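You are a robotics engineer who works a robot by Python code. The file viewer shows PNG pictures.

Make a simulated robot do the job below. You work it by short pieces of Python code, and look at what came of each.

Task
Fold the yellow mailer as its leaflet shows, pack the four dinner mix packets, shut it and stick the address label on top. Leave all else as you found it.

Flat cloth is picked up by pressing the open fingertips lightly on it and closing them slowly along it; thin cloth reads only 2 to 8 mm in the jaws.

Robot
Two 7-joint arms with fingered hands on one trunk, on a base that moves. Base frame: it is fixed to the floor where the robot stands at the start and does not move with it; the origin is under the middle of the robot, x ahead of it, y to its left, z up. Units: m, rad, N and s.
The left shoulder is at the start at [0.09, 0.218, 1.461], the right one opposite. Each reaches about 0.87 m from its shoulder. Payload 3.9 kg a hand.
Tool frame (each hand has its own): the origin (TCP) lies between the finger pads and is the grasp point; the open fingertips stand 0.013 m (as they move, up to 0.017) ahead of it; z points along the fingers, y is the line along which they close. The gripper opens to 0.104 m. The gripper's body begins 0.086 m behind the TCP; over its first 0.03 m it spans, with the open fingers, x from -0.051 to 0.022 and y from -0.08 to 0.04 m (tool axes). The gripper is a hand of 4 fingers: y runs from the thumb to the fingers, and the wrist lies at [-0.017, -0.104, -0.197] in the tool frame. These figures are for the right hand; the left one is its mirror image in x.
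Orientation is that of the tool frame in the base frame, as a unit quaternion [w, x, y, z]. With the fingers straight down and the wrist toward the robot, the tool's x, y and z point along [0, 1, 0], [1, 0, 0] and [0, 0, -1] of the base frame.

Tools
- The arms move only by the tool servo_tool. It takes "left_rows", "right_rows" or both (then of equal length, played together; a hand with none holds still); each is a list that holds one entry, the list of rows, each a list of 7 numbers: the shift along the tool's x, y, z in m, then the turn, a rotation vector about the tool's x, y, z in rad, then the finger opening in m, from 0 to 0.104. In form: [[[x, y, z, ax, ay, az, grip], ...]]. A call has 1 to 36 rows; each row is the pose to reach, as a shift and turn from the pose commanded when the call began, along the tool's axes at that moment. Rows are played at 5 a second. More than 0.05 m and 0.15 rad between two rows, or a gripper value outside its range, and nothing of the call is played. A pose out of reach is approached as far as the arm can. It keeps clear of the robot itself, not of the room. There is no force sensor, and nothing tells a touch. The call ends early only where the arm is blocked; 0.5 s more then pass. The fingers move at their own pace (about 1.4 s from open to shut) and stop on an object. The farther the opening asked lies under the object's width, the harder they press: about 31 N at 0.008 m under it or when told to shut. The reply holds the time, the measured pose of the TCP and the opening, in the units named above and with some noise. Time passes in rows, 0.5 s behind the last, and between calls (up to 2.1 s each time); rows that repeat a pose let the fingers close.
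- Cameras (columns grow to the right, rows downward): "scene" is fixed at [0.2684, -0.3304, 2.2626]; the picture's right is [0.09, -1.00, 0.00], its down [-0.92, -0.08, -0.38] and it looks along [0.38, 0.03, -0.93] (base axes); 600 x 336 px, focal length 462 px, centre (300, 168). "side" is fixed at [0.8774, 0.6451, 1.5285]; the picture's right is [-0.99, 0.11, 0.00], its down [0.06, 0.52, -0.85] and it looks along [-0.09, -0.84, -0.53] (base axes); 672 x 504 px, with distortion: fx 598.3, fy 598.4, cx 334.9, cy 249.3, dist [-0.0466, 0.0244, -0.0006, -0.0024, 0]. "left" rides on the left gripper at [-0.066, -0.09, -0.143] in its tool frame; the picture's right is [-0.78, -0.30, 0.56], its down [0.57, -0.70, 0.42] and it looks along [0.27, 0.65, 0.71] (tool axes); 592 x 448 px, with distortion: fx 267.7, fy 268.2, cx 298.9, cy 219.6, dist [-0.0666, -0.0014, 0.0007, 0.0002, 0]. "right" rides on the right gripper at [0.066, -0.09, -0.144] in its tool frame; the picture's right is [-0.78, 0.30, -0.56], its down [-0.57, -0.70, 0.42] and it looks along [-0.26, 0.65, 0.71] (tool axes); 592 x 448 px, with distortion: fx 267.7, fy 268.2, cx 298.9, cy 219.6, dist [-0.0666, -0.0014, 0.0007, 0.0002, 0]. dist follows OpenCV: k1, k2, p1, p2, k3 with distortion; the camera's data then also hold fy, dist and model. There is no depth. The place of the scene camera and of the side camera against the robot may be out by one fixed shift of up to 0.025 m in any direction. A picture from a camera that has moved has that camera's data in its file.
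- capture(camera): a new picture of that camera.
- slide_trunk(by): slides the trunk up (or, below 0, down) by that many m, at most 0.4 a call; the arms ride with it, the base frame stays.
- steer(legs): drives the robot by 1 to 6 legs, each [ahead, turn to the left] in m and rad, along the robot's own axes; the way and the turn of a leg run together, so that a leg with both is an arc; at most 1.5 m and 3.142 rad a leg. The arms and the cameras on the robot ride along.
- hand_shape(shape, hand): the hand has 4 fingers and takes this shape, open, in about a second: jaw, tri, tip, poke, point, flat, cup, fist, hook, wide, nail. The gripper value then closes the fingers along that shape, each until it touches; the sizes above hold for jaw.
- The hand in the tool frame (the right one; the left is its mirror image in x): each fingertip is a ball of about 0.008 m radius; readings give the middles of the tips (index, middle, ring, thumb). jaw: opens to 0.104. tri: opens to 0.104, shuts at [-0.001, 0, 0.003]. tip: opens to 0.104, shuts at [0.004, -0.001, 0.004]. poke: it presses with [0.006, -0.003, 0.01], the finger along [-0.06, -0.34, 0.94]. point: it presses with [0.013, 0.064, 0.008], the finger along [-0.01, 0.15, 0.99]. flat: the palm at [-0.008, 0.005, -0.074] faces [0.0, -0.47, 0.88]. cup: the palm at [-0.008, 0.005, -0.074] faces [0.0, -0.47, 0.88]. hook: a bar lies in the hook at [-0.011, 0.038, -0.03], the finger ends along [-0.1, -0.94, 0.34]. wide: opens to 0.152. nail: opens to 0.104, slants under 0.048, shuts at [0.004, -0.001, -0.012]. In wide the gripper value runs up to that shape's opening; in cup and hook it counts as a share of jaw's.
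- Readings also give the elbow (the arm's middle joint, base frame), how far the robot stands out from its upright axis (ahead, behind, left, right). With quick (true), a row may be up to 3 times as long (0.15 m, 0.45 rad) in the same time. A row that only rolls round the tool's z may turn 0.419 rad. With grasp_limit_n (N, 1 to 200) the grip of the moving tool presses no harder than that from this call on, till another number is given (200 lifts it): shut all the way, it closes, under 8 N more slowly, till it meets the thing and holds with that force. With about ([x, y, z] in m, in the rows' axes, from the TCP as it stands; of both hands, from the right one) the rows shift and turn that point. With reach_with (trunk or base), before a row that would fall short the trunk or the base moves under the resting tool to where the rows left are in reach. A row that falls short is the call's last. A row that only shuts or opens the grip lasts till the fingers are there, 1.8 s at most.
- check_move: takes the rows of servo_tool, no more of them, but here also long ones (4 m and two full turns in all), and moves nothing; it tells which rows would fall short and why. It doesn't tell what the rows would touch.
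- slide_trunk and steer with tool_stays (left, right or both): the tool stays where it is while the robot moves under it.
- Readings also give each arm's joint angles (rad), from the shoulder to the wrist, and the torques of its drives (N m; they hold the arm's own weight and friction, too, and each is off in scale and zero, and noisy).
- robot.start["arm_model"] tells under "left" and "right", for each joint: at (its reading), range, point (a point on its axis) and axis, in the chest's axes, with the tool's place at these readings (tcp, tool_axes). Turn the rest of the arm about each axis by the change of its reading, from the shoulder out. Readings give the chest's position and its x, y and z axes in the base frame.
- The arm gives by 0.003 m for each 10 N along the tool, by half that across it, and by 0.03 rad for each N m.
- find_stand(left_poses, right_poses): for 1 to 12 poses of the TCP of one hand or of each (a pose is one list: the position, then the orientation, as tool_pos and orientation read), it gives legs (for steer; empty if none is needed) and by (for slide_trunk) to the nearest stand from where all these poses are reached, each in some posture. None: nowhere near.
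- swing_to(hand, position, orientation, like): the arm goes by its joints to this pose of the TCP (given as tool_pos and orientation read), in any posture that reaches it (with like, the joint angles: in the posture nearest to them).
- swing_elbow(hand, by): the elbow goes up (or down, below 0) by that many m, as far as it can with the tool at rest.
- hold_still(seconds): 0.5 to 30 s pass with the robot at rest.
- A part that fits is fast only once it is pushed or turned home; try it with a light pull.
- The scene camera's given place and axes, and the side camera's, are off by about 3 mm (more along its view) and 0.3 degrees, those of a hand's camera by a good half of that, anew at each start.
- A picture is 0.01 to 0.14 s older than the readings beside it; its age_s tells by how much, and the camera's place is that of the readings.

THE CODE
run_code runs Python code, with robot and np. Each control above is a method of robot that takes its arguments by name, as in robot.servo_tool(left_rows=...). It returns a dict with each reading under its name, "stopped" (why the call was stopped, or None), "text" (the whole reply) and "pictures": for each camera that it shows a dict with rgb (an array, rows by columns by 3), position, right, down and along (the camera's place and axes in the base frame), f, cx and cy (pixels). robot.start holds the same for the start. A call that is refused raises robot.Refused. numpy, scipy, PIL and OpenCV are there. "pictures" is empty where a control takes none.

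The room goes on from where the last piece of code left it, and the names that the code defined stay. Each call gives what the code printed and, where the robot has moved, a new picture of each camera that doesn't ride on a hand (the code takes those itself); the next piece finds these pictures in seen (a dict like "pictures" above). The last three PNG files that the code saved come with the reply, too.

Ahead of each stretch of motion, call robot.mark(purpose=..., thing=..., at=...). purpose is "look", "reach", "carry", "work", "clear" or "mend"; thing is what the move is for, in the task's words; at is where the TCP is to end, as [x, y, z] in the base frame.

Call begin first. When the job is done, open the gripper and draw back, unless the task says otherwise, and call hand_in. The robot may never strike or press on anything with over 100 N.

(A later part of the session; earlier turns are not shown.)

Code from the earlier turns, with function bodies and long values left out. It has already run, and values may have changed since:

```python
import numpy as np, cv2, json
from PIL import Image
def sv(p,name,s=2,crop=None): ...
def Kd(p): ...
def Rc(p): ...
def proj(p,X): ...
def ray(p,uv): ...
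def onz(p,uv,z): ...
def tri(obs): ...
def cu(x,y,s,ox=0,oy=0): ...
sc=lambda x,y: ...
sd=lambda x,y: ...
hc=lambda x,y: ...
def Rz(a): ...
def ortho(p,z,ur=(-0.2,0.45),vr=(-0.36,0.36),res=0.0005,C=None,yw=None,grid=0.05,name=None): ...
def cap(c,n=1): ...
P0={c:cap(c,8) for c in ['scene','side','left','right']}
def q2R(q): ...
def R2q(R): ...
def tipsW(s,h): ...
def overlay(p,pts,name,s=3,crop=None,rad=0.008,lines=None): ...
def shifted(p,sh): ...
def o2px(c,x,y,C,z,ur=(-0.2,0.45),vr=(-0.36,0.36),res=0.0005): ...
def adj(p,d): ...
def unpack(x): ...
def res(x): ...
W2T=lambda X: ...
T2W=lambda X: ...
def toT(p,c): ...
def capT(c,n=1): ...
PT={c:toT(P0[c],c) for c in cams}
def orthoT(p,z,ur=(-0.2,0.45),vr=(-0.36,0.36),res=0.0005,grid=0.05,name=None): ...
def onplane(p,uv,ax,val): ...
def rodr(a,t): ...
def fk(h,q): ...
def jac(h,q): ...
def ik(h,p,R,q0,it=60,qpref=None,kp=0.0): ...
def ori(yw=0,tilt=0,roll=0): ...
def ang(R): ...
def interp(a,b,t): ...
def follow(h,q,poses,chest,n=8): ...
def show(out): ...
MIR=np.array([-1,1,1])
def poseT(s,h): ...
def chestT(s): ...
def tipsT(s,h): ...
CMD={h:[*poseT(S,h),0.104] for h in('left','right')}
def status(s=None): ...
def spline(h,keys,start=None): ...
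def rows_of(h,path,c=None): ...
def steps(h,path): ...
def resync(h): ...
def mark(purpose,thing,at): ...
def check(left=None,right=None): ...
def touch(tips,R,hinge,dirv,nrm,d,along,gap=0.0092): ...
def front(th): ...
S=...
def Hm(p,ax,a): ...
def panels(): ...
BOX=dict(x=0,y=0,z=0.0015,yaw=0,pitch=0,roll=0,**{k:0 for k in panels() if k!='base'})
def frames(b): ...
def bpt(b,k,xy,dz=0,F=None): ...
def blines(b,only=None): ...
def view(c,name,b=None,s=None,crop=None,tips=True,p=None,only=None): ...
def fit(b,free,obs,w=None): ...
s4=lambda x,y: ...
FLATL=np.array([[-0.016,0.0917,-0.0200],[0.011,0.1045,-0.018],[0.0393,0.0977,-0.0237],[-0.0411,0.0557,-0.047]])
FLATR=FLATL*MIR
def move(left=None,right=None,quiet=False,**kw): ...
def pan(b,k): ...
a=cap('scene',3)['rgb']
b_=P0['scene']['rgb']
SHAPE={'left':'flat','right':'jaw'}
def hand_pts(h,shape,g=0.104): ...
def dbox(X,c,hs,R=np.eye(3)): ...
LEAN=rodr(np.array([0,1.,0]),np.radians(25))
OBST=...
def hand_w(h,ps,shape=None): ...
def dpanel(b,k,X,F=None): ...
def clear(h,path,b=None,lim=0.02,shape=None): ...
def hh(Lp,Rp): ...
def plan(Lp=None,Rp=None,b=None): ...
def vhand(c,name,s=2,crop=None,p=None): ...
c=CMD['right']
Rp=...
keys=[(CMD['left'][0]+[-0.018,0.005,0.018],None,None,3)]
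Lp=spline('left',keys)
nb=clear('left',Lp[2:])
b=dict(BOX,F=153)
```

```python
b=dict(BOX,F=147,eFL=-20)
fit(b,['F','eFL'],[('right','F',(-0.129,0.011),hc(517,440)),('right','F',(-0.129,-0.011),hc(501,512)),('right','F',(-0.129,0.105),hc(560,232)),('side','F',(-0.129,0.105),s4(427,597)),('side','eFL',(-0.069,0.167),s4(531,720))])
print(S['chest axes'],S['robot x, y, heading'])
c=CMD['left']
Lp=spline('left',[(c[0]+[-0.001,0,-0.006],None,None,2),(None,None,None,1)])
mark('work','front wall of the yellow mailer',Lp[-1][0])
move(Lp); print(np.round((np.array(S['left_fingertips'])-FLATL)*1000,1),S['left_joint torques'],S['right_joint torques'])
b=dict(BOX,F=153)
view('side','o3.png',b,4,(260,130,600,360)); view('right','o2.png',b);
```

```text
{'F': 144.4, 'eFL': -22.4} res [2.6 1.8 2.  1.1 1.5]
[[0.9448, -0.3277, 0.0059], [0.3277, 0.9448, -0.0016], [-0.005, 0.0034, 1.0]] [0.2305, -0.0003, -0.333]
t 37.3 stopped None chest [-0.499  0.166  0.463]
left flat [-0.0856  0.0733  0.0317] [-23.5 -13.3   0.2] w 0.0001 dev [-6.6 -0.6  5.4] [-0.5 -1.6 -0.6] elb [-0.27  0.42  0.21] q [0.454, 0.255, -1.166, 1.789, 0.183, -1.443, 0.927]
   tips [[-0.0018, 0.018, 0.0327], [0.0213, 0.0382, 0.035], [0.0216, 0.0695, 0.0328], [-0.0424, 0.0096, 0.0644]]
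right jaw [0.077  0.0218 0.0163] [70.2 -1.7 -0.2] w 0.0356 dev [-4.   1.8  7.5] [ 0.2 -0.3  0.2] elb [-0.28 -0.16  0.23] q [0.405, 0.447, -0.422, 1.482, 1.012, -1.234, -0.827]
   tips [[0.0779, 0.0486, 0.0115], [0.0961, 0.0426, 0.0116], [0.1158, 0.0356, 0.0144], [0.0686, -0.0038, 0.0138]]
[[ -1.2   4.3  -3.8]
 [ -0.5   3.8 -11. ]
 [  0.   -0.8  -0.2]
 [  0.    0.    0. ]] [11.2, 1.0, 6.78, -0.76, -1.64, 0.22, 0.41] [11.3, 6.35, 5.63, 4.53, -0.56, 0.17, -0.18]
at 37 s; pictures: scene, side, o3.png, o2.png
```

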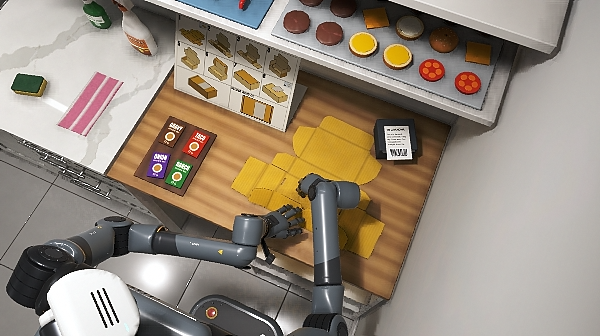

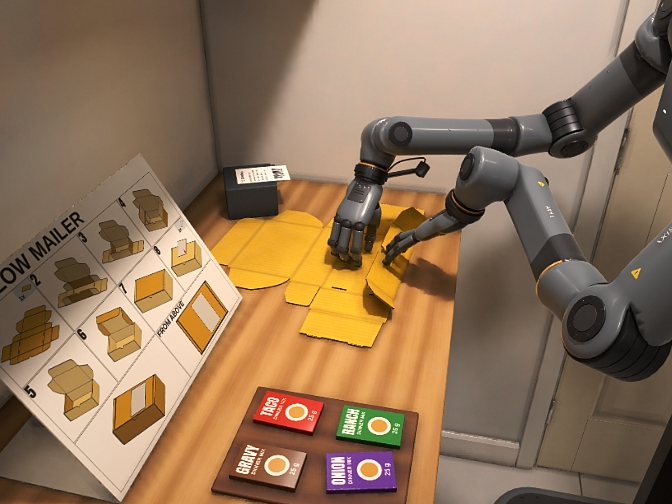

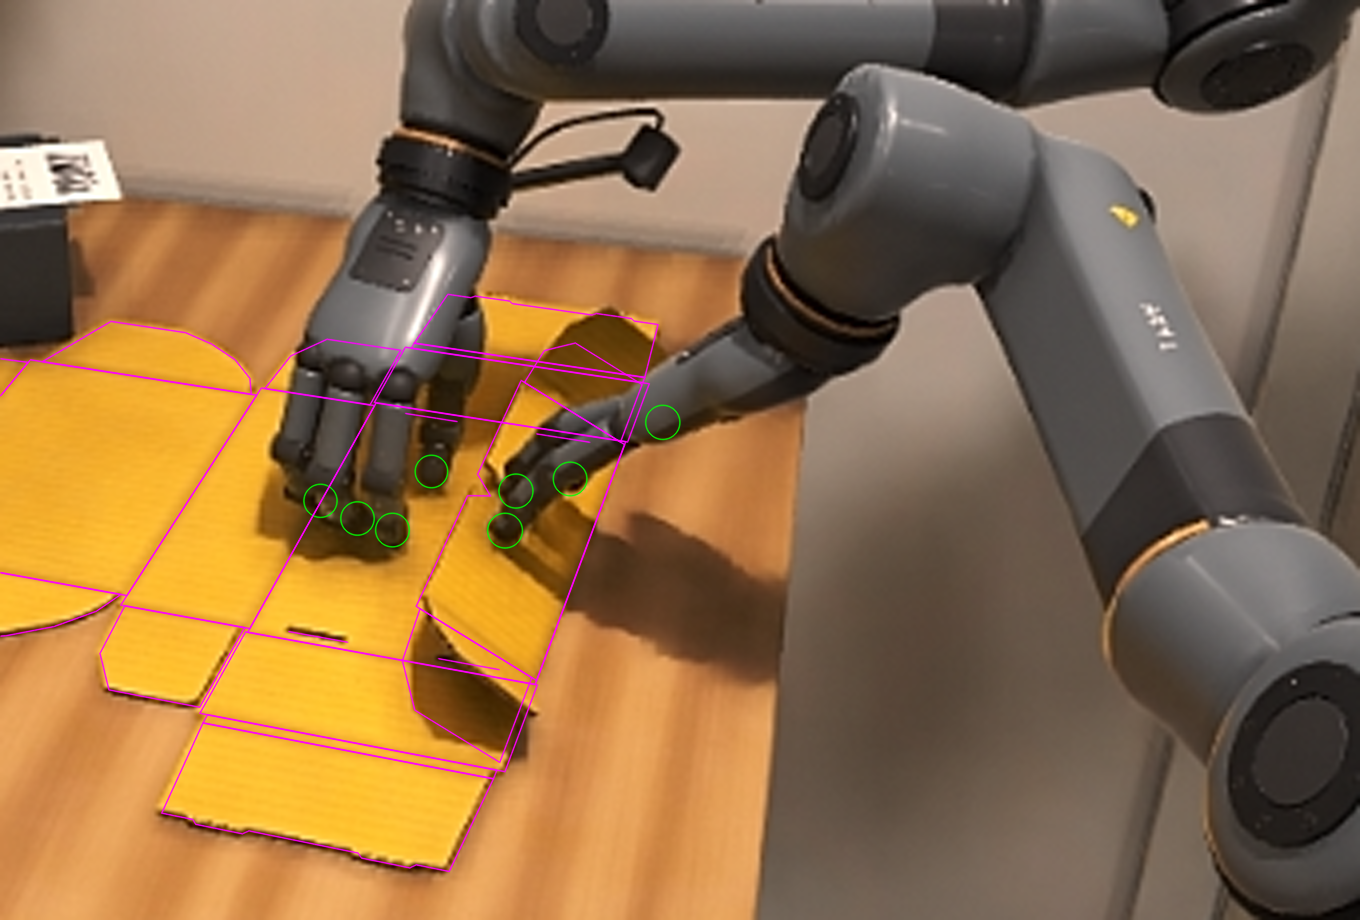

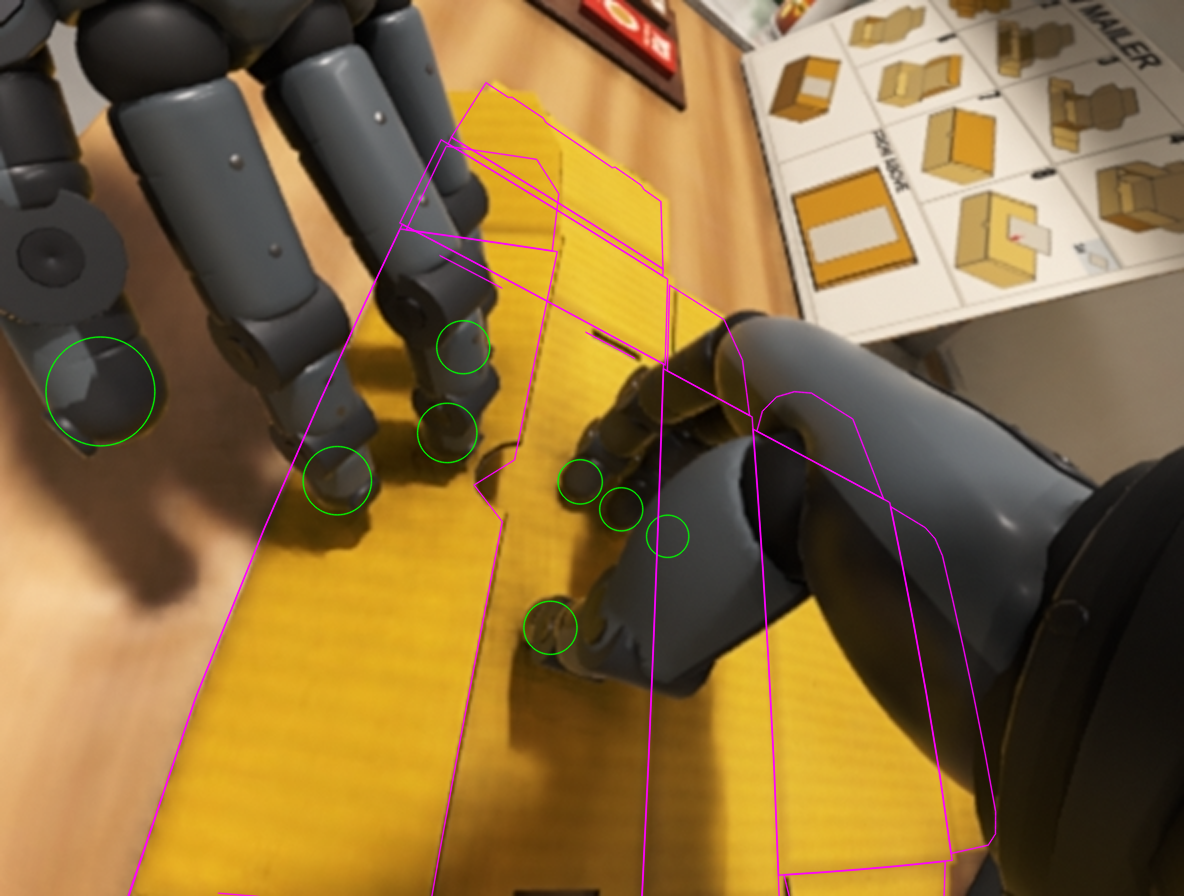

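```python
c=CMD['left']; t0=c[0]+c[1]@FLATL[1]; print(t0)
def Lk(tip,R,n,i=1,g=0.104): return (np.array(tip,float)-R@FLATL[i],R,g,n)
Lp=spline('left',[Lk(t0+[-0.012,0,0.022],c[1],3),Lk((-0.025,0.048,0.052),ori(-26,-10),2),Lk((-0.06,0.07,0.06),ori(-34,-4),3),Lk((-0.10,0.22,0.09),ori(-58,8),6),Lk((-0.07,0.38,0.09),ori(-78,15),7)])
def bR(b): return frames(b)['base'][:3,:3]
def pinchF(b,yb=0.03,d=0.04,up=0.0):
    M=frames(b)['F']; p=(M@np.array([-0.0665-d-up,yb,0,1]))[:3]
    return p,bR(b)@ori(0,90-b['F'])
b=dict(BOX,F=81)
c=CMD['right']; pp,RR=pinchF(b,up=0.05)
Rp=spline('right',[(None,None,None,8),(c[0]+[-0.002,0,0.04],ori(62,0),0.036,3),(pp+[0.04,-0.02,0.012],ori(25,5),0.04,5),(pp,RR,0.045,5)])
plan(Lp,Rp); clear('right',Rp[8:],b); clear('left',Lp[7:],b);
```

```text
[0.02249596 0.04278074 0.01667284]
left n 21 steps [0.035 0.085]
  err 0.000 ymin 0.10 marg 0.12
  q [ 0.99  1.57 -2.03  1.74  0.1   0.73  0.62] err 0.000 elb [-0.33  0.66  0.48] wr [-0.12  0.62  0.21] ymin 0.47 marg 0.54 j3
right n 21 steps [0.022 0.149]
  err 0.000 ymin -0.17 marg 0.40
  q [-0.22  0.07 -0.61  2.07 -0.51 -1.19  0.63] err 0.000 elb [-0.47 -0.06  0.18] wr [-0.16  0.06  0.27] ymin -0.06 marg 0.45 j4
every row is in reach
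left 
  left near: table 14mm(mtip@0)
  right near: table -4mm(itip@0)
  hand-hand (np.float64(0.041), 'rtip', 'id', 0)
  right near: table 4mm(mtip@0), base 1mm(mtip@0), B 5mm(rtip@0)
  left near:
at 37 s; pictures: scene, side
```

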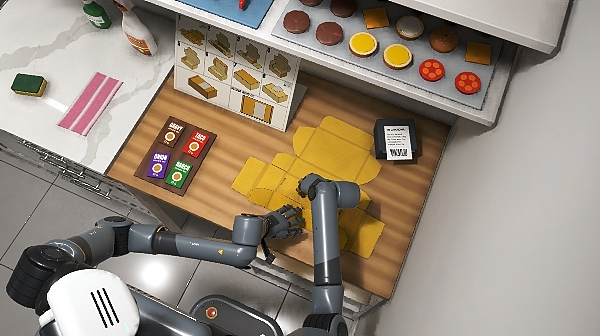

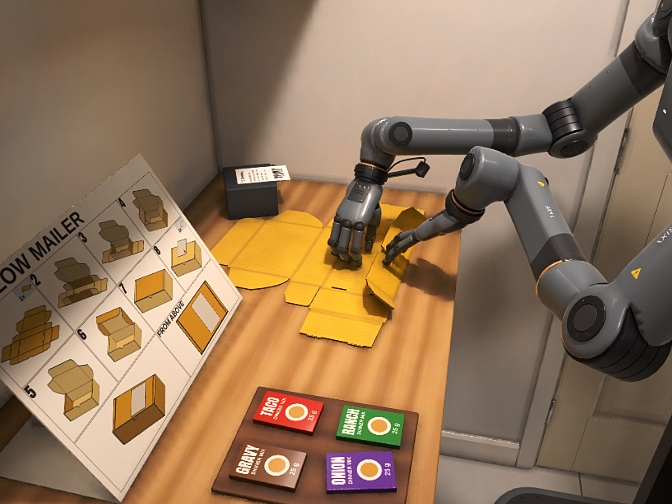

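```python
c=CMD['left']
for mid,end in [(((-0.085,0.16,0.075),ori(-62,-10)),((-0.04,0.36,0.08),ori(-82,0))),(((-0.085,0.14,0.075),ori(-66,-14)),((-0.03,0.35,0.08),ori(-85,-5)))]:
    Lp=spline('left',[Lk(t0+[-0.012,0,0.022],c[1],3),Lk((-0.025,0.048,0.052),ori(-26,-14),2),Lk((-0.06,0.065,0.06),ori(-38,-13),3),Lk(*mid,5),Lk(*end,8)])
    o=follow('left',np.array(S['left_joint angles']),[x[:2] for x in Lp],chestT(S),1); show(o[::4]); 
    o2=follow('left',o[-1]['q'],[Lk((0.0,0.15,0.012),ori(-80,20),1)[:2],Lk((-0.05,0.07,0.045),ori(-80,0),1)[:2]],chestT(S)); show(o2); print()
```

```text
q [ 0.47  0.24 -1.15  1.76  0.22 -1.45  0.92] err 0.000 elb [-0.28  0.42  0.21] wr [-0.12  0.11  0.25] ymin 0.10 marg 0.55 j6
  q [ 0.41  0.31 -1.18  1.97  0.18 -1.55  0.92] err 0.000 elb [-0.29  0.44  0.21] wr [-0.17  0.12  0.28] ymin 0.11 marg 0.46 j6
  q [ 0.36  0.57 -1.17  2.21  0.29 -1.42  0.66] err 0.000 elb [-0.31  0.51  0.23] wr [-0.18  0.19  0.28] ymin 0.18 marg 0.30 j4
  q [ 0.28  1.02 -1.    2.4   0.65 -1.1   0.21] err 0.000 elb [-0.34  0.62  0.3 ] wr [-0.16  0.32  0.29] ymin 0.29 marg 0.11 j4
  q [ 0.27  1.44 -0.83  2.27  1.43 -0.72 -0.57] err 0.000 elb [-0.36  0.67  0.42] wr [-0.11  0.47  0.27] ymin 0.44 marg 0.25 j4
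  q [ 0.29  1.44 -0.73  1.95  1.93 -0.86 -1.19] err 0.000 elb [-0.36  0.67  0.42] wr [-0.06  0.57  0.26] ymin 0.47 marg 0.56 j4
  q [ 0.38  0.8  -0.89  1.61  1.81 -0.66 -1.27] err 0.000 elb [-0.3   0.57  0.27] wr [-0.04  0.4   0.11] ymin 0.36 marg 0.90 j4
  q [ 0.55  0.82 -1.16  2.02  0.95 -0.82 -0.21] err 0.000 elb [-0.27  0.57  0.29] wr [-0.08  0.28  0.22] ymin 0.24 marg 0.49 j4

  q [ 0.47  0.24 -1.15  1.76  0.22 -1.45  0.92] err 0.000 elb [-0.28  0.42  0.21] wr [-0.12  0.11  0.25] ymin 0.10 marg 0.55 j6
  q [ 0.41  0.31 -1.18  1.97  0.18 -1.55  0.92] err 0.000 elb [-0.29  0.44  0.21] wr [-0.17  0.12  0.28] ymin 0.11 marg 0.46 j6
  q [ 0.37  0.56 -1.17  2.21  0.3  -1.43  0.65] err 0.000 elb [-0.31  0.51  0.23] wr [-0.18  0.19  0.28] ymin 0.18 marg 0.31 j4
  q [ 0.38  0.92 -1.02  2.36  0.71 -1.24  0.16] err 0.000 elb [-0.31  0.6   0.29] wr [-0.14  0.29  0.3 ] ymin 0.27 marg 0.15 j4
  q [ 0.31  1.31 -0.78  2.24  1.33 -0.94 -0.52] err 0.000 elb [-0.35  0.66  0.38] wr [-0.09  0.44  0.29] ymin 0.42 marg 0.27 j4
  q [ 0.32  1.36 -0.68  1.96  1.75 -0.99 -1.07] err 0.000 elb [-0.35  0.66  0.4 ] wr [-0.04  0.54  0.28] ymin 0.47 marg 0.56 j4
  q [ 0.32  0.76 -0.81  1.61  1.74 -0.71 -1.25] err 0.000 elb [-0.31  0.56  0.26] wr [-0.04  0.4   0.11] ymin 0.36 marg 0.90 j4
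  q [ 0.46  0.77 -1.06  2.01  0.93 -0.89 -0.28] err 0.000 elb [-0.28  0.56  0.27] wr [-0.08  0.28  0.22] ymin 0.24 marg 0.50 j4
at 37 s; pictures: none, as the robot has not moved
```

```python
c=CMD['left']
Lp=spline('left',[Lk(t0+[-0.012,0,0.022],c[1],3),Lk((-0.025,0.048,0.052),ori(-26,-14),2),Lk((-0.06,0.065,0.06),ori(-38,-13),3),Lk((-0.085,0.14,0.075),ori(-66,-14),5),Lk((-0.05,0.28,0.08),ori(-84,-2),5),Lk((-0.04,0.35,0.07),ori(-85,14),4)])
b=dict(BOX,F=81); c=CMD['right']; pp,RR=pinchF(b,up=0.05)
Rp=spline('right',[(None,None,None,8),(c[0]+[-0.002,0,0.04],ori(62,0),0.036,3),(pp+[0.04,-0.02,0.012],ori(25,5),0.04,6),(pp,RR,0.045,5)])
plan(Lp,Rp)
mark('reach','front wall of the yellow mailer',Rp[-1][0])
move(Lp,Rp); BOX['F']=81
view('side','o3.png',BOX,4,(200,130,540,360)); view('right','o2.png',BOX); view('left','o1.png',BOX);
```

```text
left n 22 steps [0.038 0.107]
  err 0.000 ymin 0.10 marg 0.15
  q [ 0.19  1.21 -0.57  1.7   2.11 -1.02 -1.53] err 0.000 elb [-0.36  0.65  0.35] wr [-0.06  0.6   0.19] ymin 0.47 marg 0.75 j5
right n 22 steps [0.017 0.136]
  err 0.000 ymin -0.17 marg 0.40
  q [-0.22  0.07 -0.61  2.07 -0.51 -1.18  0.63] err 0.000 elb [-0.47 -0.06  0.18] wr [-0.16  0.06  0.27] ymin -0.06 marg 0.45 j4
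every row is in reach
left 
  left near: table 13mm(mtip@0)
  right near: table -4mm(itip@0)
  hand-hand (np.float64(0.041), 'rtip', 'id', 0)
t 42.8 stopped None chest [-0.492  0.165  0.462]
left flat [-0.0603  0.4475  0.0285] [-84.5  13.2  -1.4] w 0.0001 dev [-0.9  1.7  1.2] [0.6 1.5 0.1] elb [-0.37  0.65  0.35] q [0.124, 1.185, -0.482, 1.721, 2.042, -1.066, -1.471]
   tips [[-0.0684, 0.3584, 0.0741], [-0.0393, 0.3503, 0.0698], [-0.0121, 0.3626, 0.073], [-0.0959, 0.4006, 0.088]]
right jaw [-0.0225  0.0653  0.0933] [-3.9  9.  -0.2] w 0.0434 dev [1.6 0.9 2.9] [-0.2  0.   0.3] elb [-0.45 -0.11  0.18] q [-0.154, 0.223, -0.679, 2.103, -0.461, -1.246, 0.763]
   tips [[0.0077, 0.0718, 0.0934], [0.0065, 0.0523, 0.0942], [0.0056, 0.0312, 0.0986], [-0.0527, 0.0667, 0.0854]]
at 43 s; pictures: scene, side, o3.png, o2.png, o1.png
```

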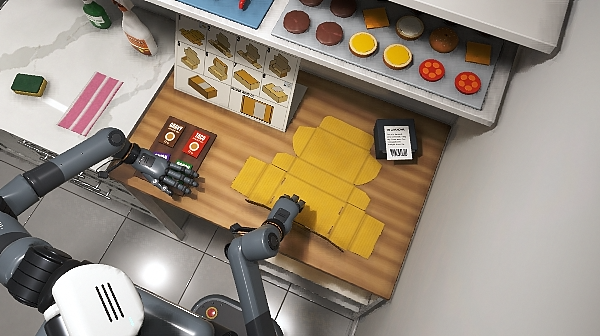

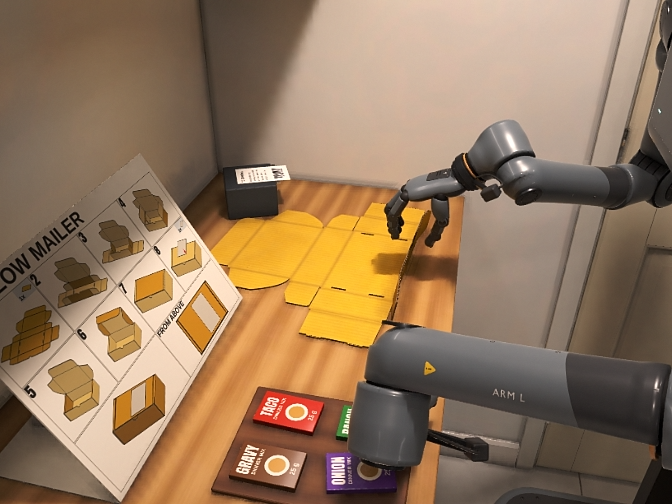

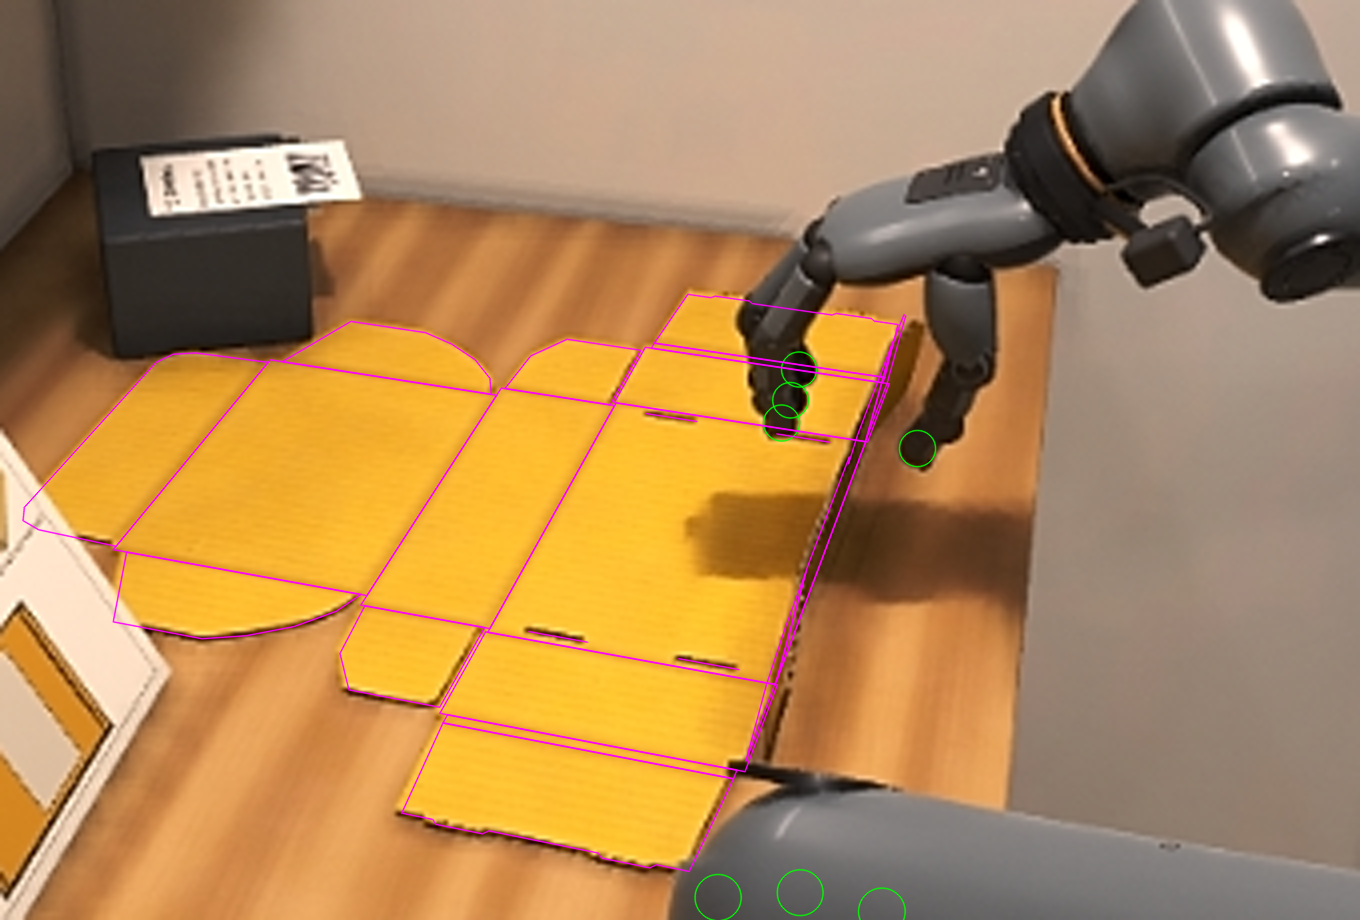

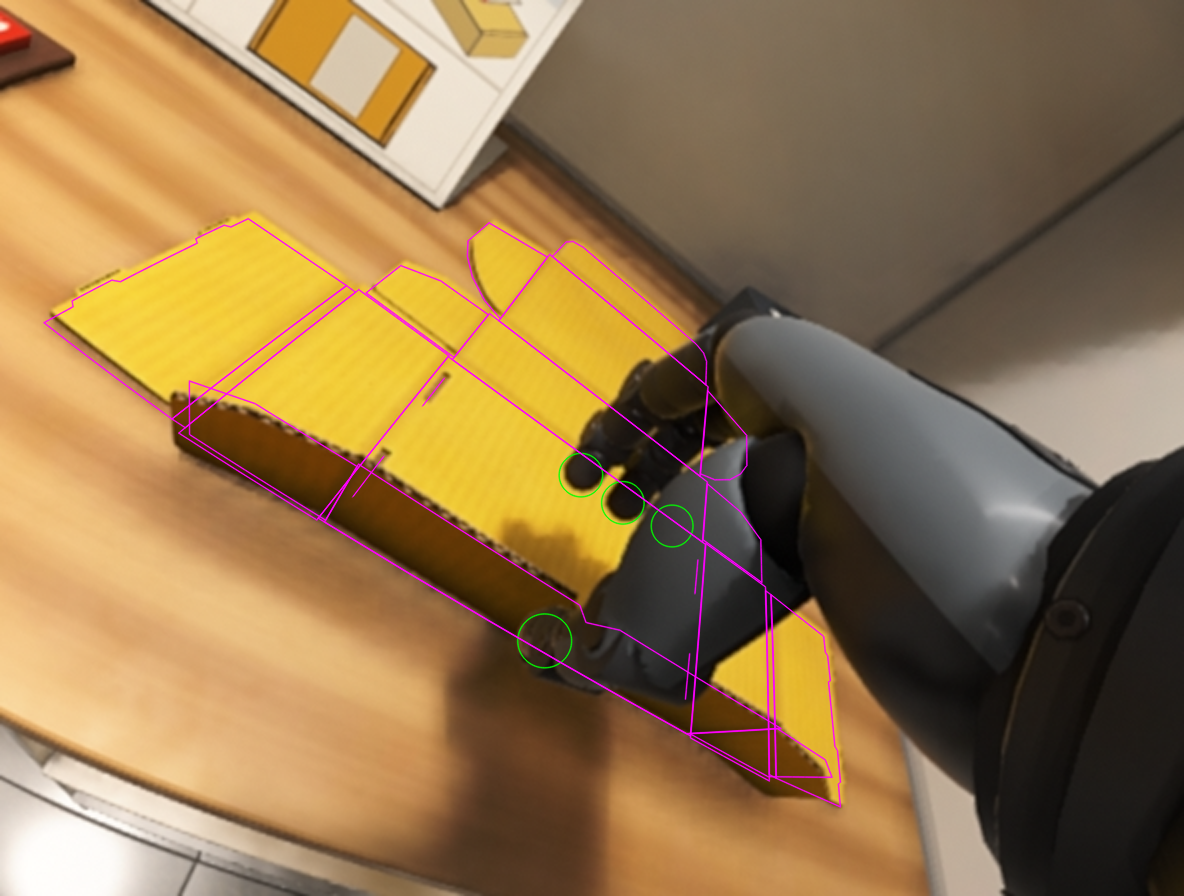

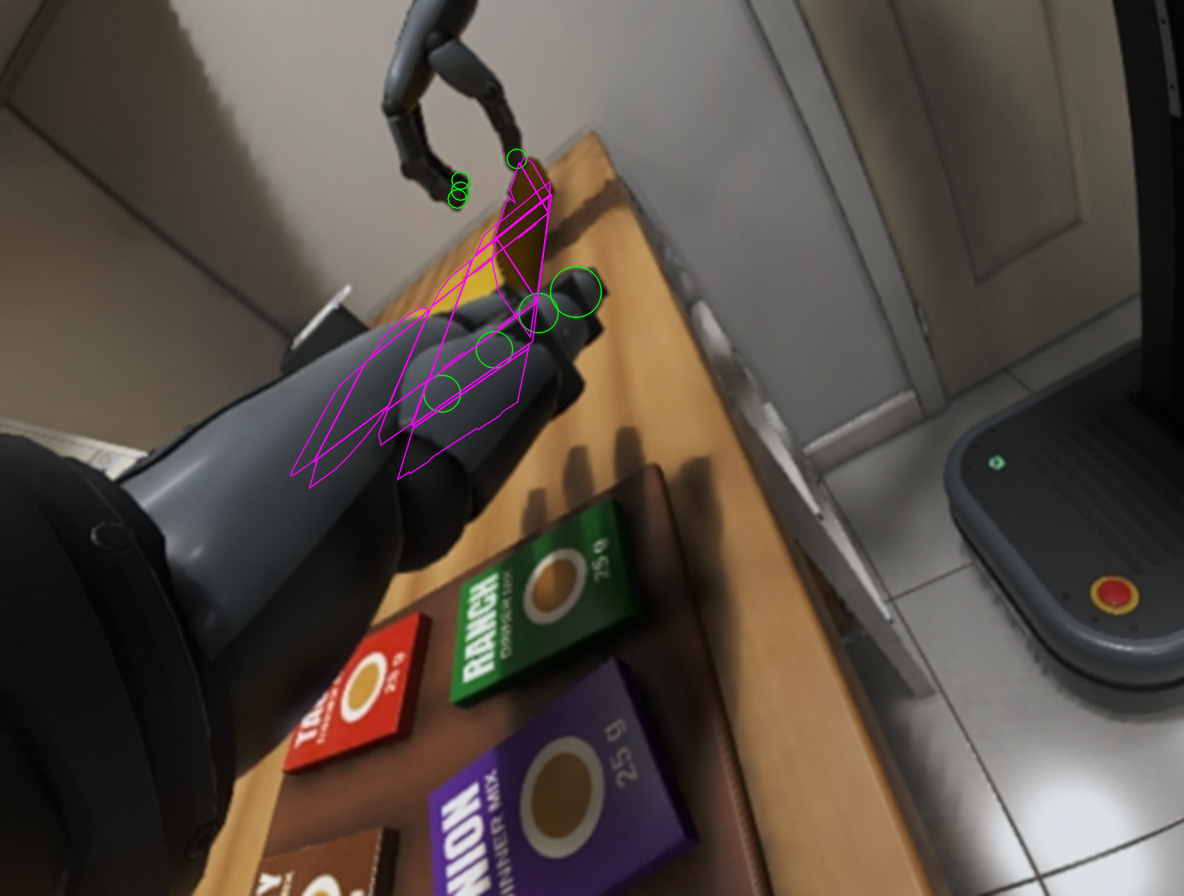

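```python
resync('left'); CMD['right'][0]=CMD['right'][0]+np.array([0.0018,0.0008,0.0026])
s5=lambda x,y:cu(x,y,4,200,130)
fit(BOX,['x','y','yaw'],[('side','base',(0.035,0.102),s5(555,633)),('side','base',(-0.035,0.102),s5(707,661)),('side','base',(0.035,-0.102),s5(670,415)),('side','IL',(0.0605,0.2385),s5(398,812)),('side','wR',(0.232,-0.151),s5(349,322))])
fit(BOX,['F','eFL','eFR'],[('right','F',(-0.129,0.011),hc(577,597)),('right','eFL',(-0.111,0.167),hc(173,394)),('side','eFR',(-0.111,-0.167),s5(921,323)),('side','F',(-0.129,0.105),s5(790,660))])
sv(PT['side'],'o1.png',10,(370,200,450,330))
# plan
def Lflat(b,th,yb=0.04,d=0.048,rel=-140,tilt=20):
    bb=dict(b,B=th); h,dv,nr,ax=pan(bb,'B'); R=ori(b['yaw']+rel,tilt); Tp=FLATL@R.T; i=np.argmin(Tp[:3]@nr)
    Yb=bR(b)[:,1]; p=h+d*dv+0.0092*nr-Tp[i]; p=p+Yb*(yb-(p+Tp[1]-h)@Yb); return p,R
def rolled(b,rho,side=-1):
    """tilt about the base's far edge"""
    bb=dict(b); r=np.radians(rho); Y=Rz(np.radians(b['yaw']))[:,1]; w=0.108
    sh=side*w*(1-np.cos(r)); bb['x']+=Y[0]*sh; bb['y']+=Y[1]*sh; bb['z']=b['z']+w*abs(np.sin(r)); bb['roll']=-side*rho
    bb['SR' if side<0 else 'SL']+=rho; return bb
B1=dict(BOX,x=-0.02,y=0.03,yaw=58); B1t=rolled(B1,18)
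for bb in (B1,B1t):
    pts=np.vstack([np.array(l) for l in blines(bb)]); print('extent',pts.min(0).round(3),pts.max(0).round(3),{k:round(float(dbox(pts,*o).min()),3) for k,o in OBST.items()})
pL,RL=Lflat(B1,0); pL[2]+=0.011-(pL+FLATL[:3]@RL.T)[:,2].min(); print((pL+FLATL@RL.T).round(3))
clear('left',[(pL,RL,0.104)],B1t,0.03)
for th in(20,40,70,110,145):
    p,R=Lflat(B1,th,tilt=20 if th<60 else 8); clear('left',[(p,R,0.104)],dict(B1,B=th),0.015)
show(follow('left',np.array(S['left_joint angles']),[(pL,RL),Lflat(B1,70,tilt=8),Lflat(B1,145,tilt=-5)],chestT(S)))
show(follow('right',np.array(S['right_joint angles']),[pinchF(BOX),pinchF(B1),pinchF(B1t),pinchF(B1)],chestT(S)))
```

```text
{'x': 0.0551, 'y': 0.0275, 'yaw': -4.3} res [0.4 0.3 0.2 0.4 0.6]
{'F': 82.9, 'eFL': -8.9, 'eFR': -10.7} res [ 2.2  2.3  0.7 23.8]
extent [-0.254 -0.148  0.002] [0.231 0.34  0.064] {'table': 0.002, 'wall': 0.152, 'printer': 0.1, 'leaflet': 0.036, 'board': 0.06, 'shelf': 0.507}
extent [-0.24  -0.148 -0.017] [0.229 0.335 0.133] {'table': -0.017, 'wall': 0.152, 'printer': 0.1, 'leaflet': 0.035, 'board': 0.078, 'shelf': 0.499}
[[-0.035  0.136  0.011]
 [-0.006  0.127  0.013]
 [ 0.021  0.14   0.017]
 [-0.066  0.175  0.024]]
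  left near: table 3mm(itip@0), B 13mm(rd@0), lid 8mm(rpip@0), eBL 23mm(ip@0), wL -9mm(flange@0)
  left near: table 1mm(itip@0), B -3mm(id@0), lid -9mm(ipip@0), tuck 12mm(palm@0), eBL -0mm(ttip@0), wL -11mm(palm@0)
  left near: B -0mm(itip@0), lid 2mm(id@0), eBL 5mm(ttip@0), wL 1mm(ttip@0)
  left near: B -0mm(itip@0), lid 8mm(id@0), eBL 11mm(ttip@0), wL 6mm(ttip@0)
  left near: B -0mm(itip@0), lid 8mm(itip@0)
  left near: B -0mm(itip@0), lid 8mm(itip@0)
  q [ 0.32  0.73 -0.82  1.64  1.68 -0.72 -1.21] err 0.000 elb [-0.31  0.56  0.25] wr [-0.04  0.38  0.11] ymin 0.34 marg 0.87 j4
  q [ 0.43  0.86 -0.91  1.86  1.37 -0.78 -0.76] err 0.000 elb [-0.29  0.58  0.29] wr [-0.03  0.37  0.19] ymin 0.33 marg 0.65 j4
  q [ 0.52  0.76 -1.05  1.97  0.98 -0.98 -0.33] err 0.000 elb [-0.26  0.55  0.28] wr [-0.05  0.28  0.23] ymin 0.25 marg 0.54 j4
  q [-0.15  0.22 -0.66  1.96 -0.44 -1.14  0.81] err 0.000 elb [-0.45 -0.1   0.18] wr [-0.14  0.06  0.22] ymin -0.10 marg 0.56 j4
  q [-0.02  1.23 -0.69  2.23  1.03 -0.53 -0.26] err 0.000 elb [-0.4  -0.32  0.35] wr [-0.14 -0.13  0.22] ymin -0.32 marg 0.28 j4
  q [ 0.17  1.28 -0.6   2.09  1.76 -0.75 -0.51] err 0.000 elb [-0.37 -0.33  0.37] wr [-0.07 -0.17  0.25] ymin -0.33 marg 0.43 j4
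  q [ 0.01  1.26 -0.72  2.23  1.02 -0.5  -0.23] err 0.000 elb [-0.4  -0.33  0.35] wr [-0.14 -0.13  0.22] ymin -0.33 marg 0.28 j4
at 43 s; pictures: o1.png
```

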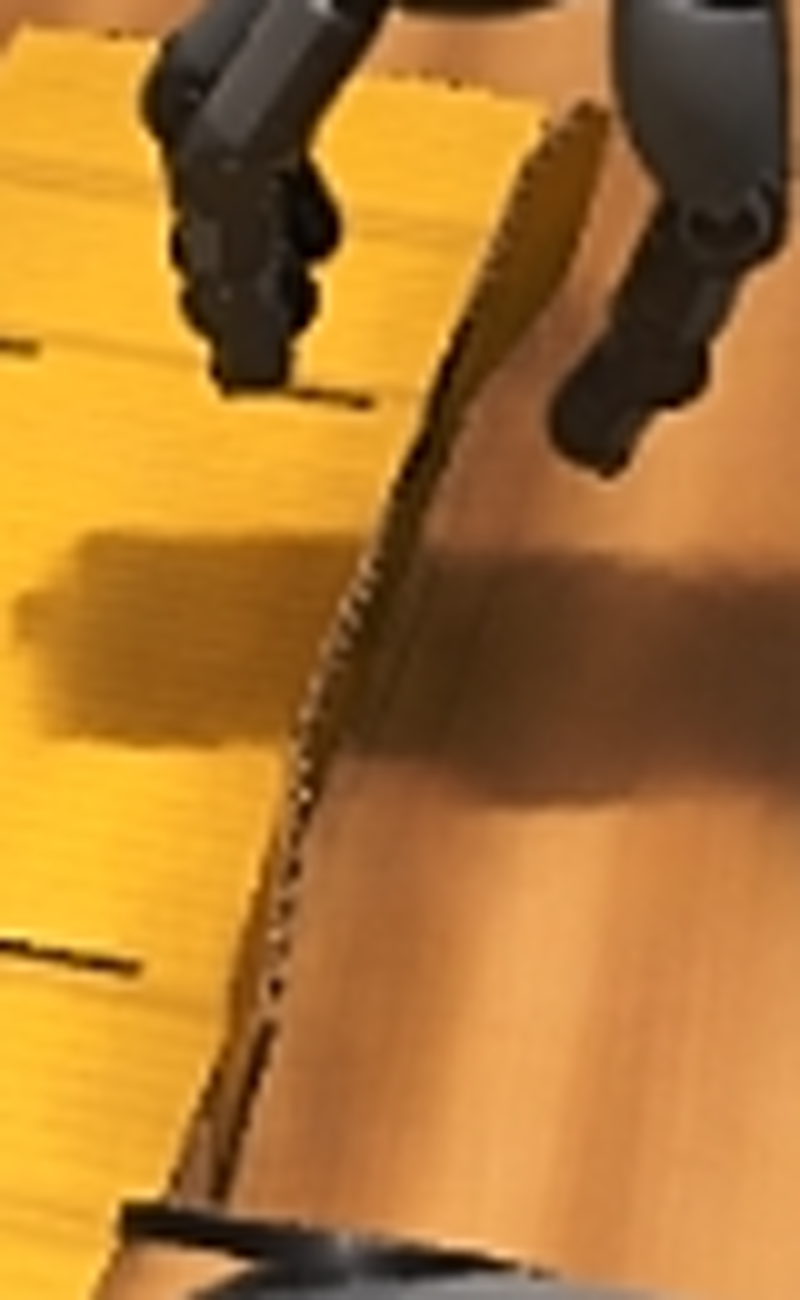

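```python
BOX.update(F=83,eFL=-9,eFR=-10)
def rolled(b,rho,side=-1,w=0.108):
    bb=dict(b); r=np.radians(rho); Y=Rz(np.radians(b['yaw']))[:,1]
    sh=side*w*(1-np.cos(r)); bb['x']+=Y[0]*sh; bb['y']+=Y[1]*sh; bb['z']=b['z']+w*abs(np.sin(r)); bb['roll']=-side*rho
    bb['SR' if side<0 else 'SL']+=rho*(1 if w<0.11 else 0.55); return bb
B1=dict(BOX,x=0.0,y=0.04,yaw=60); B1t=rolled(B1,18,w=0.167)
pts=np.vstack([np.array(l) for l in blines(B1)]); print({k:round(float(dbox(pts,*o).min()),3) for k,o in OBST.items()})
B2=dict(BOX,x=0.02,y=0.11,yaw=35,F=88); B3=dict(B2,y=0.23,yaw=-35)
def bpose(b,p,yw,tl): return bpt(b,'base',p[:2],p[2]),bR(b)@ori(yw,tl)
for cx,cy,cz in[(-0.52,0.27,0.46),(-0.54,0.27,0.46),(-0.52,0.30,0.46)]:
    ch=(np.array([cx,cy,cz]),np.eye(3)); print(cx,cy,cz)
    show(follow('right',np.array(S['right_joint angles']),[pinchF(BOX),pinchF(B1),pinchF(B1t),bpose(B1,(0.01,0.0,0.012),0,10),pinchF(B2),pinchF(rolled(B2,27)),pinchF(B3),bpose(B3,(0,-0.22,0.1),90,65),bpose(B3,(0,-0.1,0.07),90,45),bpose(B3,(0,-0.1,0.03),90,0)],ch))
    print()
    show(follow('left',np.array(S['left_joint angles']),[Lflat(B1,0),Lflat(B1,70,tilt=8),Lflat(B1,145,tilt=-5),bpose(B2,(0,0.22,0.1),-90,65),bpose(B2,(0,0.1,0.07),-90,45),bpose(B2,(0,0.1,0.03),-90,0),pinchF(B3,-0.03)],ch))
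```

```text
{'table': 0.002, 'wall': 0.168, 'printer': 0.089, 'leaflet': 0.023, 'board': 0.047, 'shelf': 0.501}
-0.52 0.27 0.46
  q [-0.15  0.38 -0.44  2.   -0.17 -1.05  0.67] err 0.000 elb [-0.47 -0.05  0.19] wr [-0.14  0.06  0.22] ymin -0.05 marg 0.52 j4
  q [ 0.01  1.26 -0.46  1.97  1.64 -0.68 -0.82] err 0.000 elb [-0.42 -0.22  0.36] wr [-0.11 -0.13  0.22] ymin -0.22 marg 0.54 j4
  q [ 0.21  1.22 -0.4   1.75  1.97 -1.07 -0.79] err 0.000 elb [-0.38 -0.22  0.36] wr [-0.04 -0.16  0.27] ymin -0.22 marg 0.76 j4
  q [ 0.25  1.01 -0.62  1.75  1.54 -0.7  -0.8 ] err 0.000 elb [-0.37 -0.18  0.3 ] wr [-0.05 -0.08  0.19] ymin -0.21 marg 0.76 j4
  q [-0.    0.91 -0.62  2.13  0.54 -0.84  0.26] err 0.000 elb [-0.43 -0.17  0.27] wr [-0.13  0.02  0.23] ymin -0.19 marg 0.38 j4
  q [ 0.13  1.07 -0.4   1.98  1.52 -0.88 -0.05] err 0.000 elb [-0.39 -0.2   0.32] wr [-0.07 -0.08  0.26] ymin -0.20 marg 0.53 j4
  q [ 0.4   0.06 -1.01  1.5  -0.32 -1.73  1.65] err 0.000 elb [-0.32  0.06  0.2 ] wr [-0.12  0.34  0.23] ymin -0.20 marg 0.28 j6
  q [ 0.2   1.43 -1.23  2.02 -1.95 -0.82  2.66] err 0.154 elb [-0.41 -0.23  0.4 ] wr [-0.29 -0.02  0.16] ymin -0.23 marg 0.35 j7
  q [ 0.43  1.22 -1.23  1.88 -1.76 -0.38  2.66] err 0.144 elb [-0.35 -0.21  0.36] wr [-0.2   0.04  0.17] ymin -0.23 marg 0.35 j7
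  q [ 1.09  1.15 -1.72  1.69 -1.45  0.26  2.75] err 0.075 elb [-0.25 -0.17  0.43] wr [-0.08  0.05  0.23] ymin -0.21 marg 0.25 j7

  q [ 0.49  0.44 -0.92  1.35  1.57 -0.64 -1.13] err 0.000 elb [-0.29  0.58  0.23] wr [-0.03  0.39  0.09] ymin 0.35 marg 0.84 j2
  q [ 0.6   0.6  -1.01  1.65  1.22 -0.77 -0.57] err 0.000 elb [-0.27  0.62  0.27] wr [-0.02  0.37  0.19] ymin 0.34 marg 0.86 j4
  q [ 0.71  0.47 -1.13  1.68  0.94 -0.99 -0.22] err 0.000 elb [-0.24  0.57  0.27] wr [-0.04  0.29  0.23] ymin 0.26 marg 0.83 j4
  q [ 0.22  1.01 -1.28  1.99  0.89  0.73 -0.34] err 0.000 elb [-0.39  0.72  0.29] wr [-0.22  0.48  0.09] ymin 0.29 marg 0.52 j4
  q [-0.01  0.37 -0.72  1.89  1.   -0.28 -0.73] err 0.000 elb [-0.43  0.58  0.18] wr [-0.15  0.38  0.14] ymin 0.33 marg 0.62 j4
  q [ 0.17 -0.01 -0.67  1.69  0.24 -1.19 -0.23] err 0.000 elb [-0.38  0.47  0.18] wr [-0.08  0.29  0.23] ymin 0.26 marg 0.39 j2
  q [-0.05 -0.01 -0.66  1.87 -0.06 -1.16  0.02] err 0.000 elb [-0.44  0.47  0.17] wr [-0.13  0.32  0.23] ymin 0.27 marg 0.39 j2
-0.54 0.27 0.46
  q [-0.09  0.37 -0.42  1.94 -0.14 -1.05  0.66] err 0.000 elb [-0.47 -0.05  0.18] wr [-0.14  0.06  0.22] ymin -0.05 marg 0.58 j4
  q [ 0.05  1.17 -0.44  1.91  1.61 -0.76 -0.83] err 0.000 elb [-0.43 -0.21  0.34] wr [-0.11 -0.13  0.22] ymin -0.21 marg 0.60 j4
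  q [ 0.26  1.14 -0.39  1.68  1.91 -1.13 -0.78] err 0.000 elb [-0.39 -0.21  0.34] wr [-0.04 -0.16  0.27] ymin -0.21 marg 0.84 j4
  q [ 0.28  0.94 -0.59  1.67  1.52 -0.76 -0.83] err 0.000 elb [-0.37 -0.17  0.29] wr [-0.05 -0.08  0.19] ymin -0.20 marg 0.84 j4
  q [ 0.05  0.87 -0.61  2.07  0.57 -0.86  0.22] err 0.000 elb [-0.43 -0.16  0.26] wr [-0.13  0.02  0.23] ymin -0.18 marg 0.44 j4
  q [ 0.18  1.   -0.39  1.91  1.5  -0.94 -0.07] err 0.000 elb [-0.4  -0.19  0.3 ] wr [-0.07 -0.08  0.26] ymin -0.19 marg 0.61 j4
  q [ 0.45  0.05 -0.98  1.44 -0.29 -1.7   1.64] err 0.000 elb [-0.33  0.07  0.2 ] wr [-0.12  0.34  0.23] ymin -0.18 marg 0.31 j6
  q [ 0.17  1.39 -1.16  1.99 -1.95 -0.82  2.67] err 0.156 elb [-0.43 -0.23  0.39] wr [-0.3  -0.02  0.15] ymin -0.23 marg 0.34 j7
  q [ 0.42  1.19 -1.16  1.85 -1.77 -0.32  2.67] err 0.148 elb [-0.37 -0.2   0.35] wr [-0.2   0.04  0.18] ymin -0.23 marg 0.34 j7
  q [ 0.84  1.11 -1.36  1.61 -1.55  0.44  2.68] err 0.078 elb [-0.29 -0.17  0.39] wr [-0.08  0.05  0.23] ymin -0.20 marg 0.32 j7

  q [ 0.54  0.4  -0.9   1.25  1.62 -0.67 -1.19] err 0.000 elb [-0.3   0.57  0.24] wr [-0.03  0.39  0.09] ymin 0.35 marg 0.80 j2
  q [ 0.65  0.57 -1.01  1.57  1.28 -0.77 -0.62] err 0.000 elb [-0.27  0.61  0.27] wr [-0.02  0.37  0.19] ymin 0.34 marg 0.94 j4
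  q [ 0.76  0.45 -1.14  1.61  1.01 -0.96 -0.26] err 0.000 elb [-0.25  0.57  0.28] wr [-0.04  0.29  0.23] ymin 0.26 marg 0.85 j2
  q [ 0.32  1.01 -1.34  1.96  0.97  0.75 -0.35] err 0.000 elb [-0.38  0.72  0.3 ] wr [-0.22  0.48  0.09] ymin 0.29 marg 0.55 j4
  q [ 0.05  0.36 -0.71  1.84  1.05 -0.28 -0.75] err 0.000 elb [-0.43  0.58  0.18] wr [-0.15  0.38  0.14] ymin 0.33 marg 0.67 j4
  q [ 0.25  0.01 -0.66  1.63  0.29 -1.17 -0.21] err 0.000 elb [-0.38  0.47  0.18] wr [-0.08  0.29  0.23] ymin 0.26 marg 0.41 j2
  q [ 0.02  0.01 -0.64  1.82 -0.01 -1.16  0.04] err 0.000 elb [-0.44  0.48  0.17] wr [-0.13  0.32  0.23] ymin 0.27 marg 0.41 j2
-0.52 0.3 0.46
  q [-0.17  0.43 -0.38  2.01 -0.09 -1.02  0.63] err 0.000 elb [-0.48 -0.03  0.19] wr [-0.14  0.06  0.22] ymin -0.03 marg 0.51 j4
  q [-0.03  1.26 -0.39  1.91  1.75 -0.73 -0.94] err 0.000 elb [-0.43 -0.2   0.36] wr [-0.11 -0.13  0.22] ymin -0.20 marg 0.60 j4
  q [ 0.2   1.23 -0.36  1.68  2.01 -1.13 -0.87] err 0.000 elb [-0.38 -0.19  0.36] wr [-0.04 -0.16  0.27] ymin -0.20 marg 0.83 j4
  q [ 0.22  1.03 -0.56  1.71  1.63 -0.74 -0.91] err 0.000 elb [-0.37 -0.16  0.31] wr [-0.05 -0.08  0.19] ymin -0.19 marg 0.81 j4
  q [-0.03  0.99 -0.57  2.13  0.62 -0.78  0.22] err 0.000 elb [-0.43 -0.16  0.29] wr [-0.13  0.02  0.23] ymin -0.17 marg 0.38 j4
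  q [ 0.11  1.14 -0.38  1.94  1.64 -0.88 -0.14] err 0.000 elb [-0.4  -0.18  0.33] wr [-0.07 -0.08  0.26] ymin -0.18 marg 0.58 j4
  q [ 0.38  0.15 -1.    1.59 -0.29 -1.72  1.64] err 0.000 elb [-0.32  0.07  0.2 ] wr [-0.12  0.34  0.23] ymin -0.18 marg 0.28 j6
  q [ 0.16  1.49 -1.15  2.   -2.02 -0.76  2.82] err 0.155 elb [-0.41 -0.21  0.41] wr [-0.28 -0.01  0.16] ymin -0.21 marg 0.19 j7
  q [ 0.36  1.28 -1.15  1.88 -1.93 -0.41  2.82] err 0.143 elb [-0.37 -0.19  0.37] wr [-0.2   0.04  0.17] ymin -0.21 marg 0.19 j7
  q [ 0.6   1.16 -1.1   1.68 -1.6   0.53  2.6 ] err 0.081 elb [-0.31 -0.16  0.37] wr [-0.08  0.05  0.23] ymin -0.19 marg 0.41 j7

  q [ 0.52  0.38 -0.96  1.31  1.52 -0.61 -1.08] err 0.000 elb [-0.28  0.59  0.23] wr [-0.03  0.39  0.09] ymin 0.35 marg 0.78 j2
  q [ 0.63  0.52 -1.03  1.61  1.16 -0.77 -0.52] err 0.000 elb [-0.26  0.63  0.26] wr [-0.02  0.37  0.19] ymin 0.34 marg 0.90 j4
  q [ 0.73  0.38 -1.14  1.61  0.92 -0.99 -0.19] err 0.000 elb [-0.23  0.58  0.27] wr [-0.04  0.29  0.23] ymin 0.26 marg 0.78 j2
  q [ 0.1   0.87 -1.15  1.97  0.76  0.61 -0.31] err 0.000 elb [-0.41  0.73  0.26] wr [-0.22  0.48  0.09] ymin 0.29 marg 0.55 j4
  q [ 0.04  0.32 -0.81  1.83  0.77 -0.22 -0.53] err 0.000 elb [-0.42  0.59  0.18] wr [-0.15  0.38  0.14] ymin 0.33 marg 0.68 j4
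  q [ 0.22 -0.05 -0.72  1.62  0.21 -1.17 -0.17] err 0.000 elb [-0.37  0.49  0.18] wr [-0.08  0.29  0.23] ymin 0.26 marg 0.36 j2
  q [-0.01 -0.04 -0.71  1.81 -0.1  -1.15  0.09] err 0.000 elb [-0.43  0.49  0.17] wr [-0.13  0.32  0.23] ymin 0.27 marg 0.36 j2
at 43 s; pictures: none, as the robot has not moved
```

```python
mark('reach','front wall of the yellow mailer',CMD['right'][0])
S=robot.steer(legs=[[-0.17,-0.5],[0,1.2],[0.17,0],[0,-0.696]],tool_stays='right'); print(S['text'][-420:]); resync('left');resync('right'); status()
view('right','o2.png',BOX);
```

```text
ngles: [-0.227, 0.412, -0.262, 2.152, -0.044, -1.096, 0.536]
right_joint torques: [5.14, 3.17, 4.11, 7.22, -0.78, 0.87, -0.04]
right_elbow: [0.1751, -0.1674, 1.0947]
trunk travel left (down, up): [-0.817, 0.123]
robot x, y, heading: [0.2453, 0.1556, -0.294]
stands out: [0.557, 0.242, 0.556, 0.4]
chest position: [0.2457, 0.157, 1.3645]
chest axes: [[0.9573, -0.2892, -0.0001], [0.2892, 0.9573, 0.0], [0.0001, 0.0, 1.0]]
t 67.0 stopped None chest [-0.528  0.318  0.464]
left flat [-0.1094  0.6192  0.0291] [-82.2  13.   -1.6] w 0.0001 dev [0. 0. 0.] [0. 0. 0.] elb [-0.43  0.8   0.34] q [0.12, 1.176, -0.475, 1.723, 2.03, -1.073, -1.463]
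   tips [[-0.1137, 0.5297, 0.0743], [-0.0843, 0.5228, 0.0699], [-0.0576, 0.5362, 0.073], [-0.1428, 0.5707, 0.0885]]
right jaw [-0.0208  0.0692  0.0923] [-3.9  9.  -0.1] w 0.0434 dev [0. 0. 0.] [0. 0. 0.] elb [-0.49 -0.01  0.19] q [-0.227, 0.412, -0.262, 2.152, -0.044, -1.096, 0.536]
   tips [[0.0095, 0.0757, 0.0925], [0.0082, 0.0562, 0.0932], [0.0074, 0.0351, 0.0976], [-0.051, 0.0706, 0.0844]]
at 67 s; pictures: scene, side, o2.png
```

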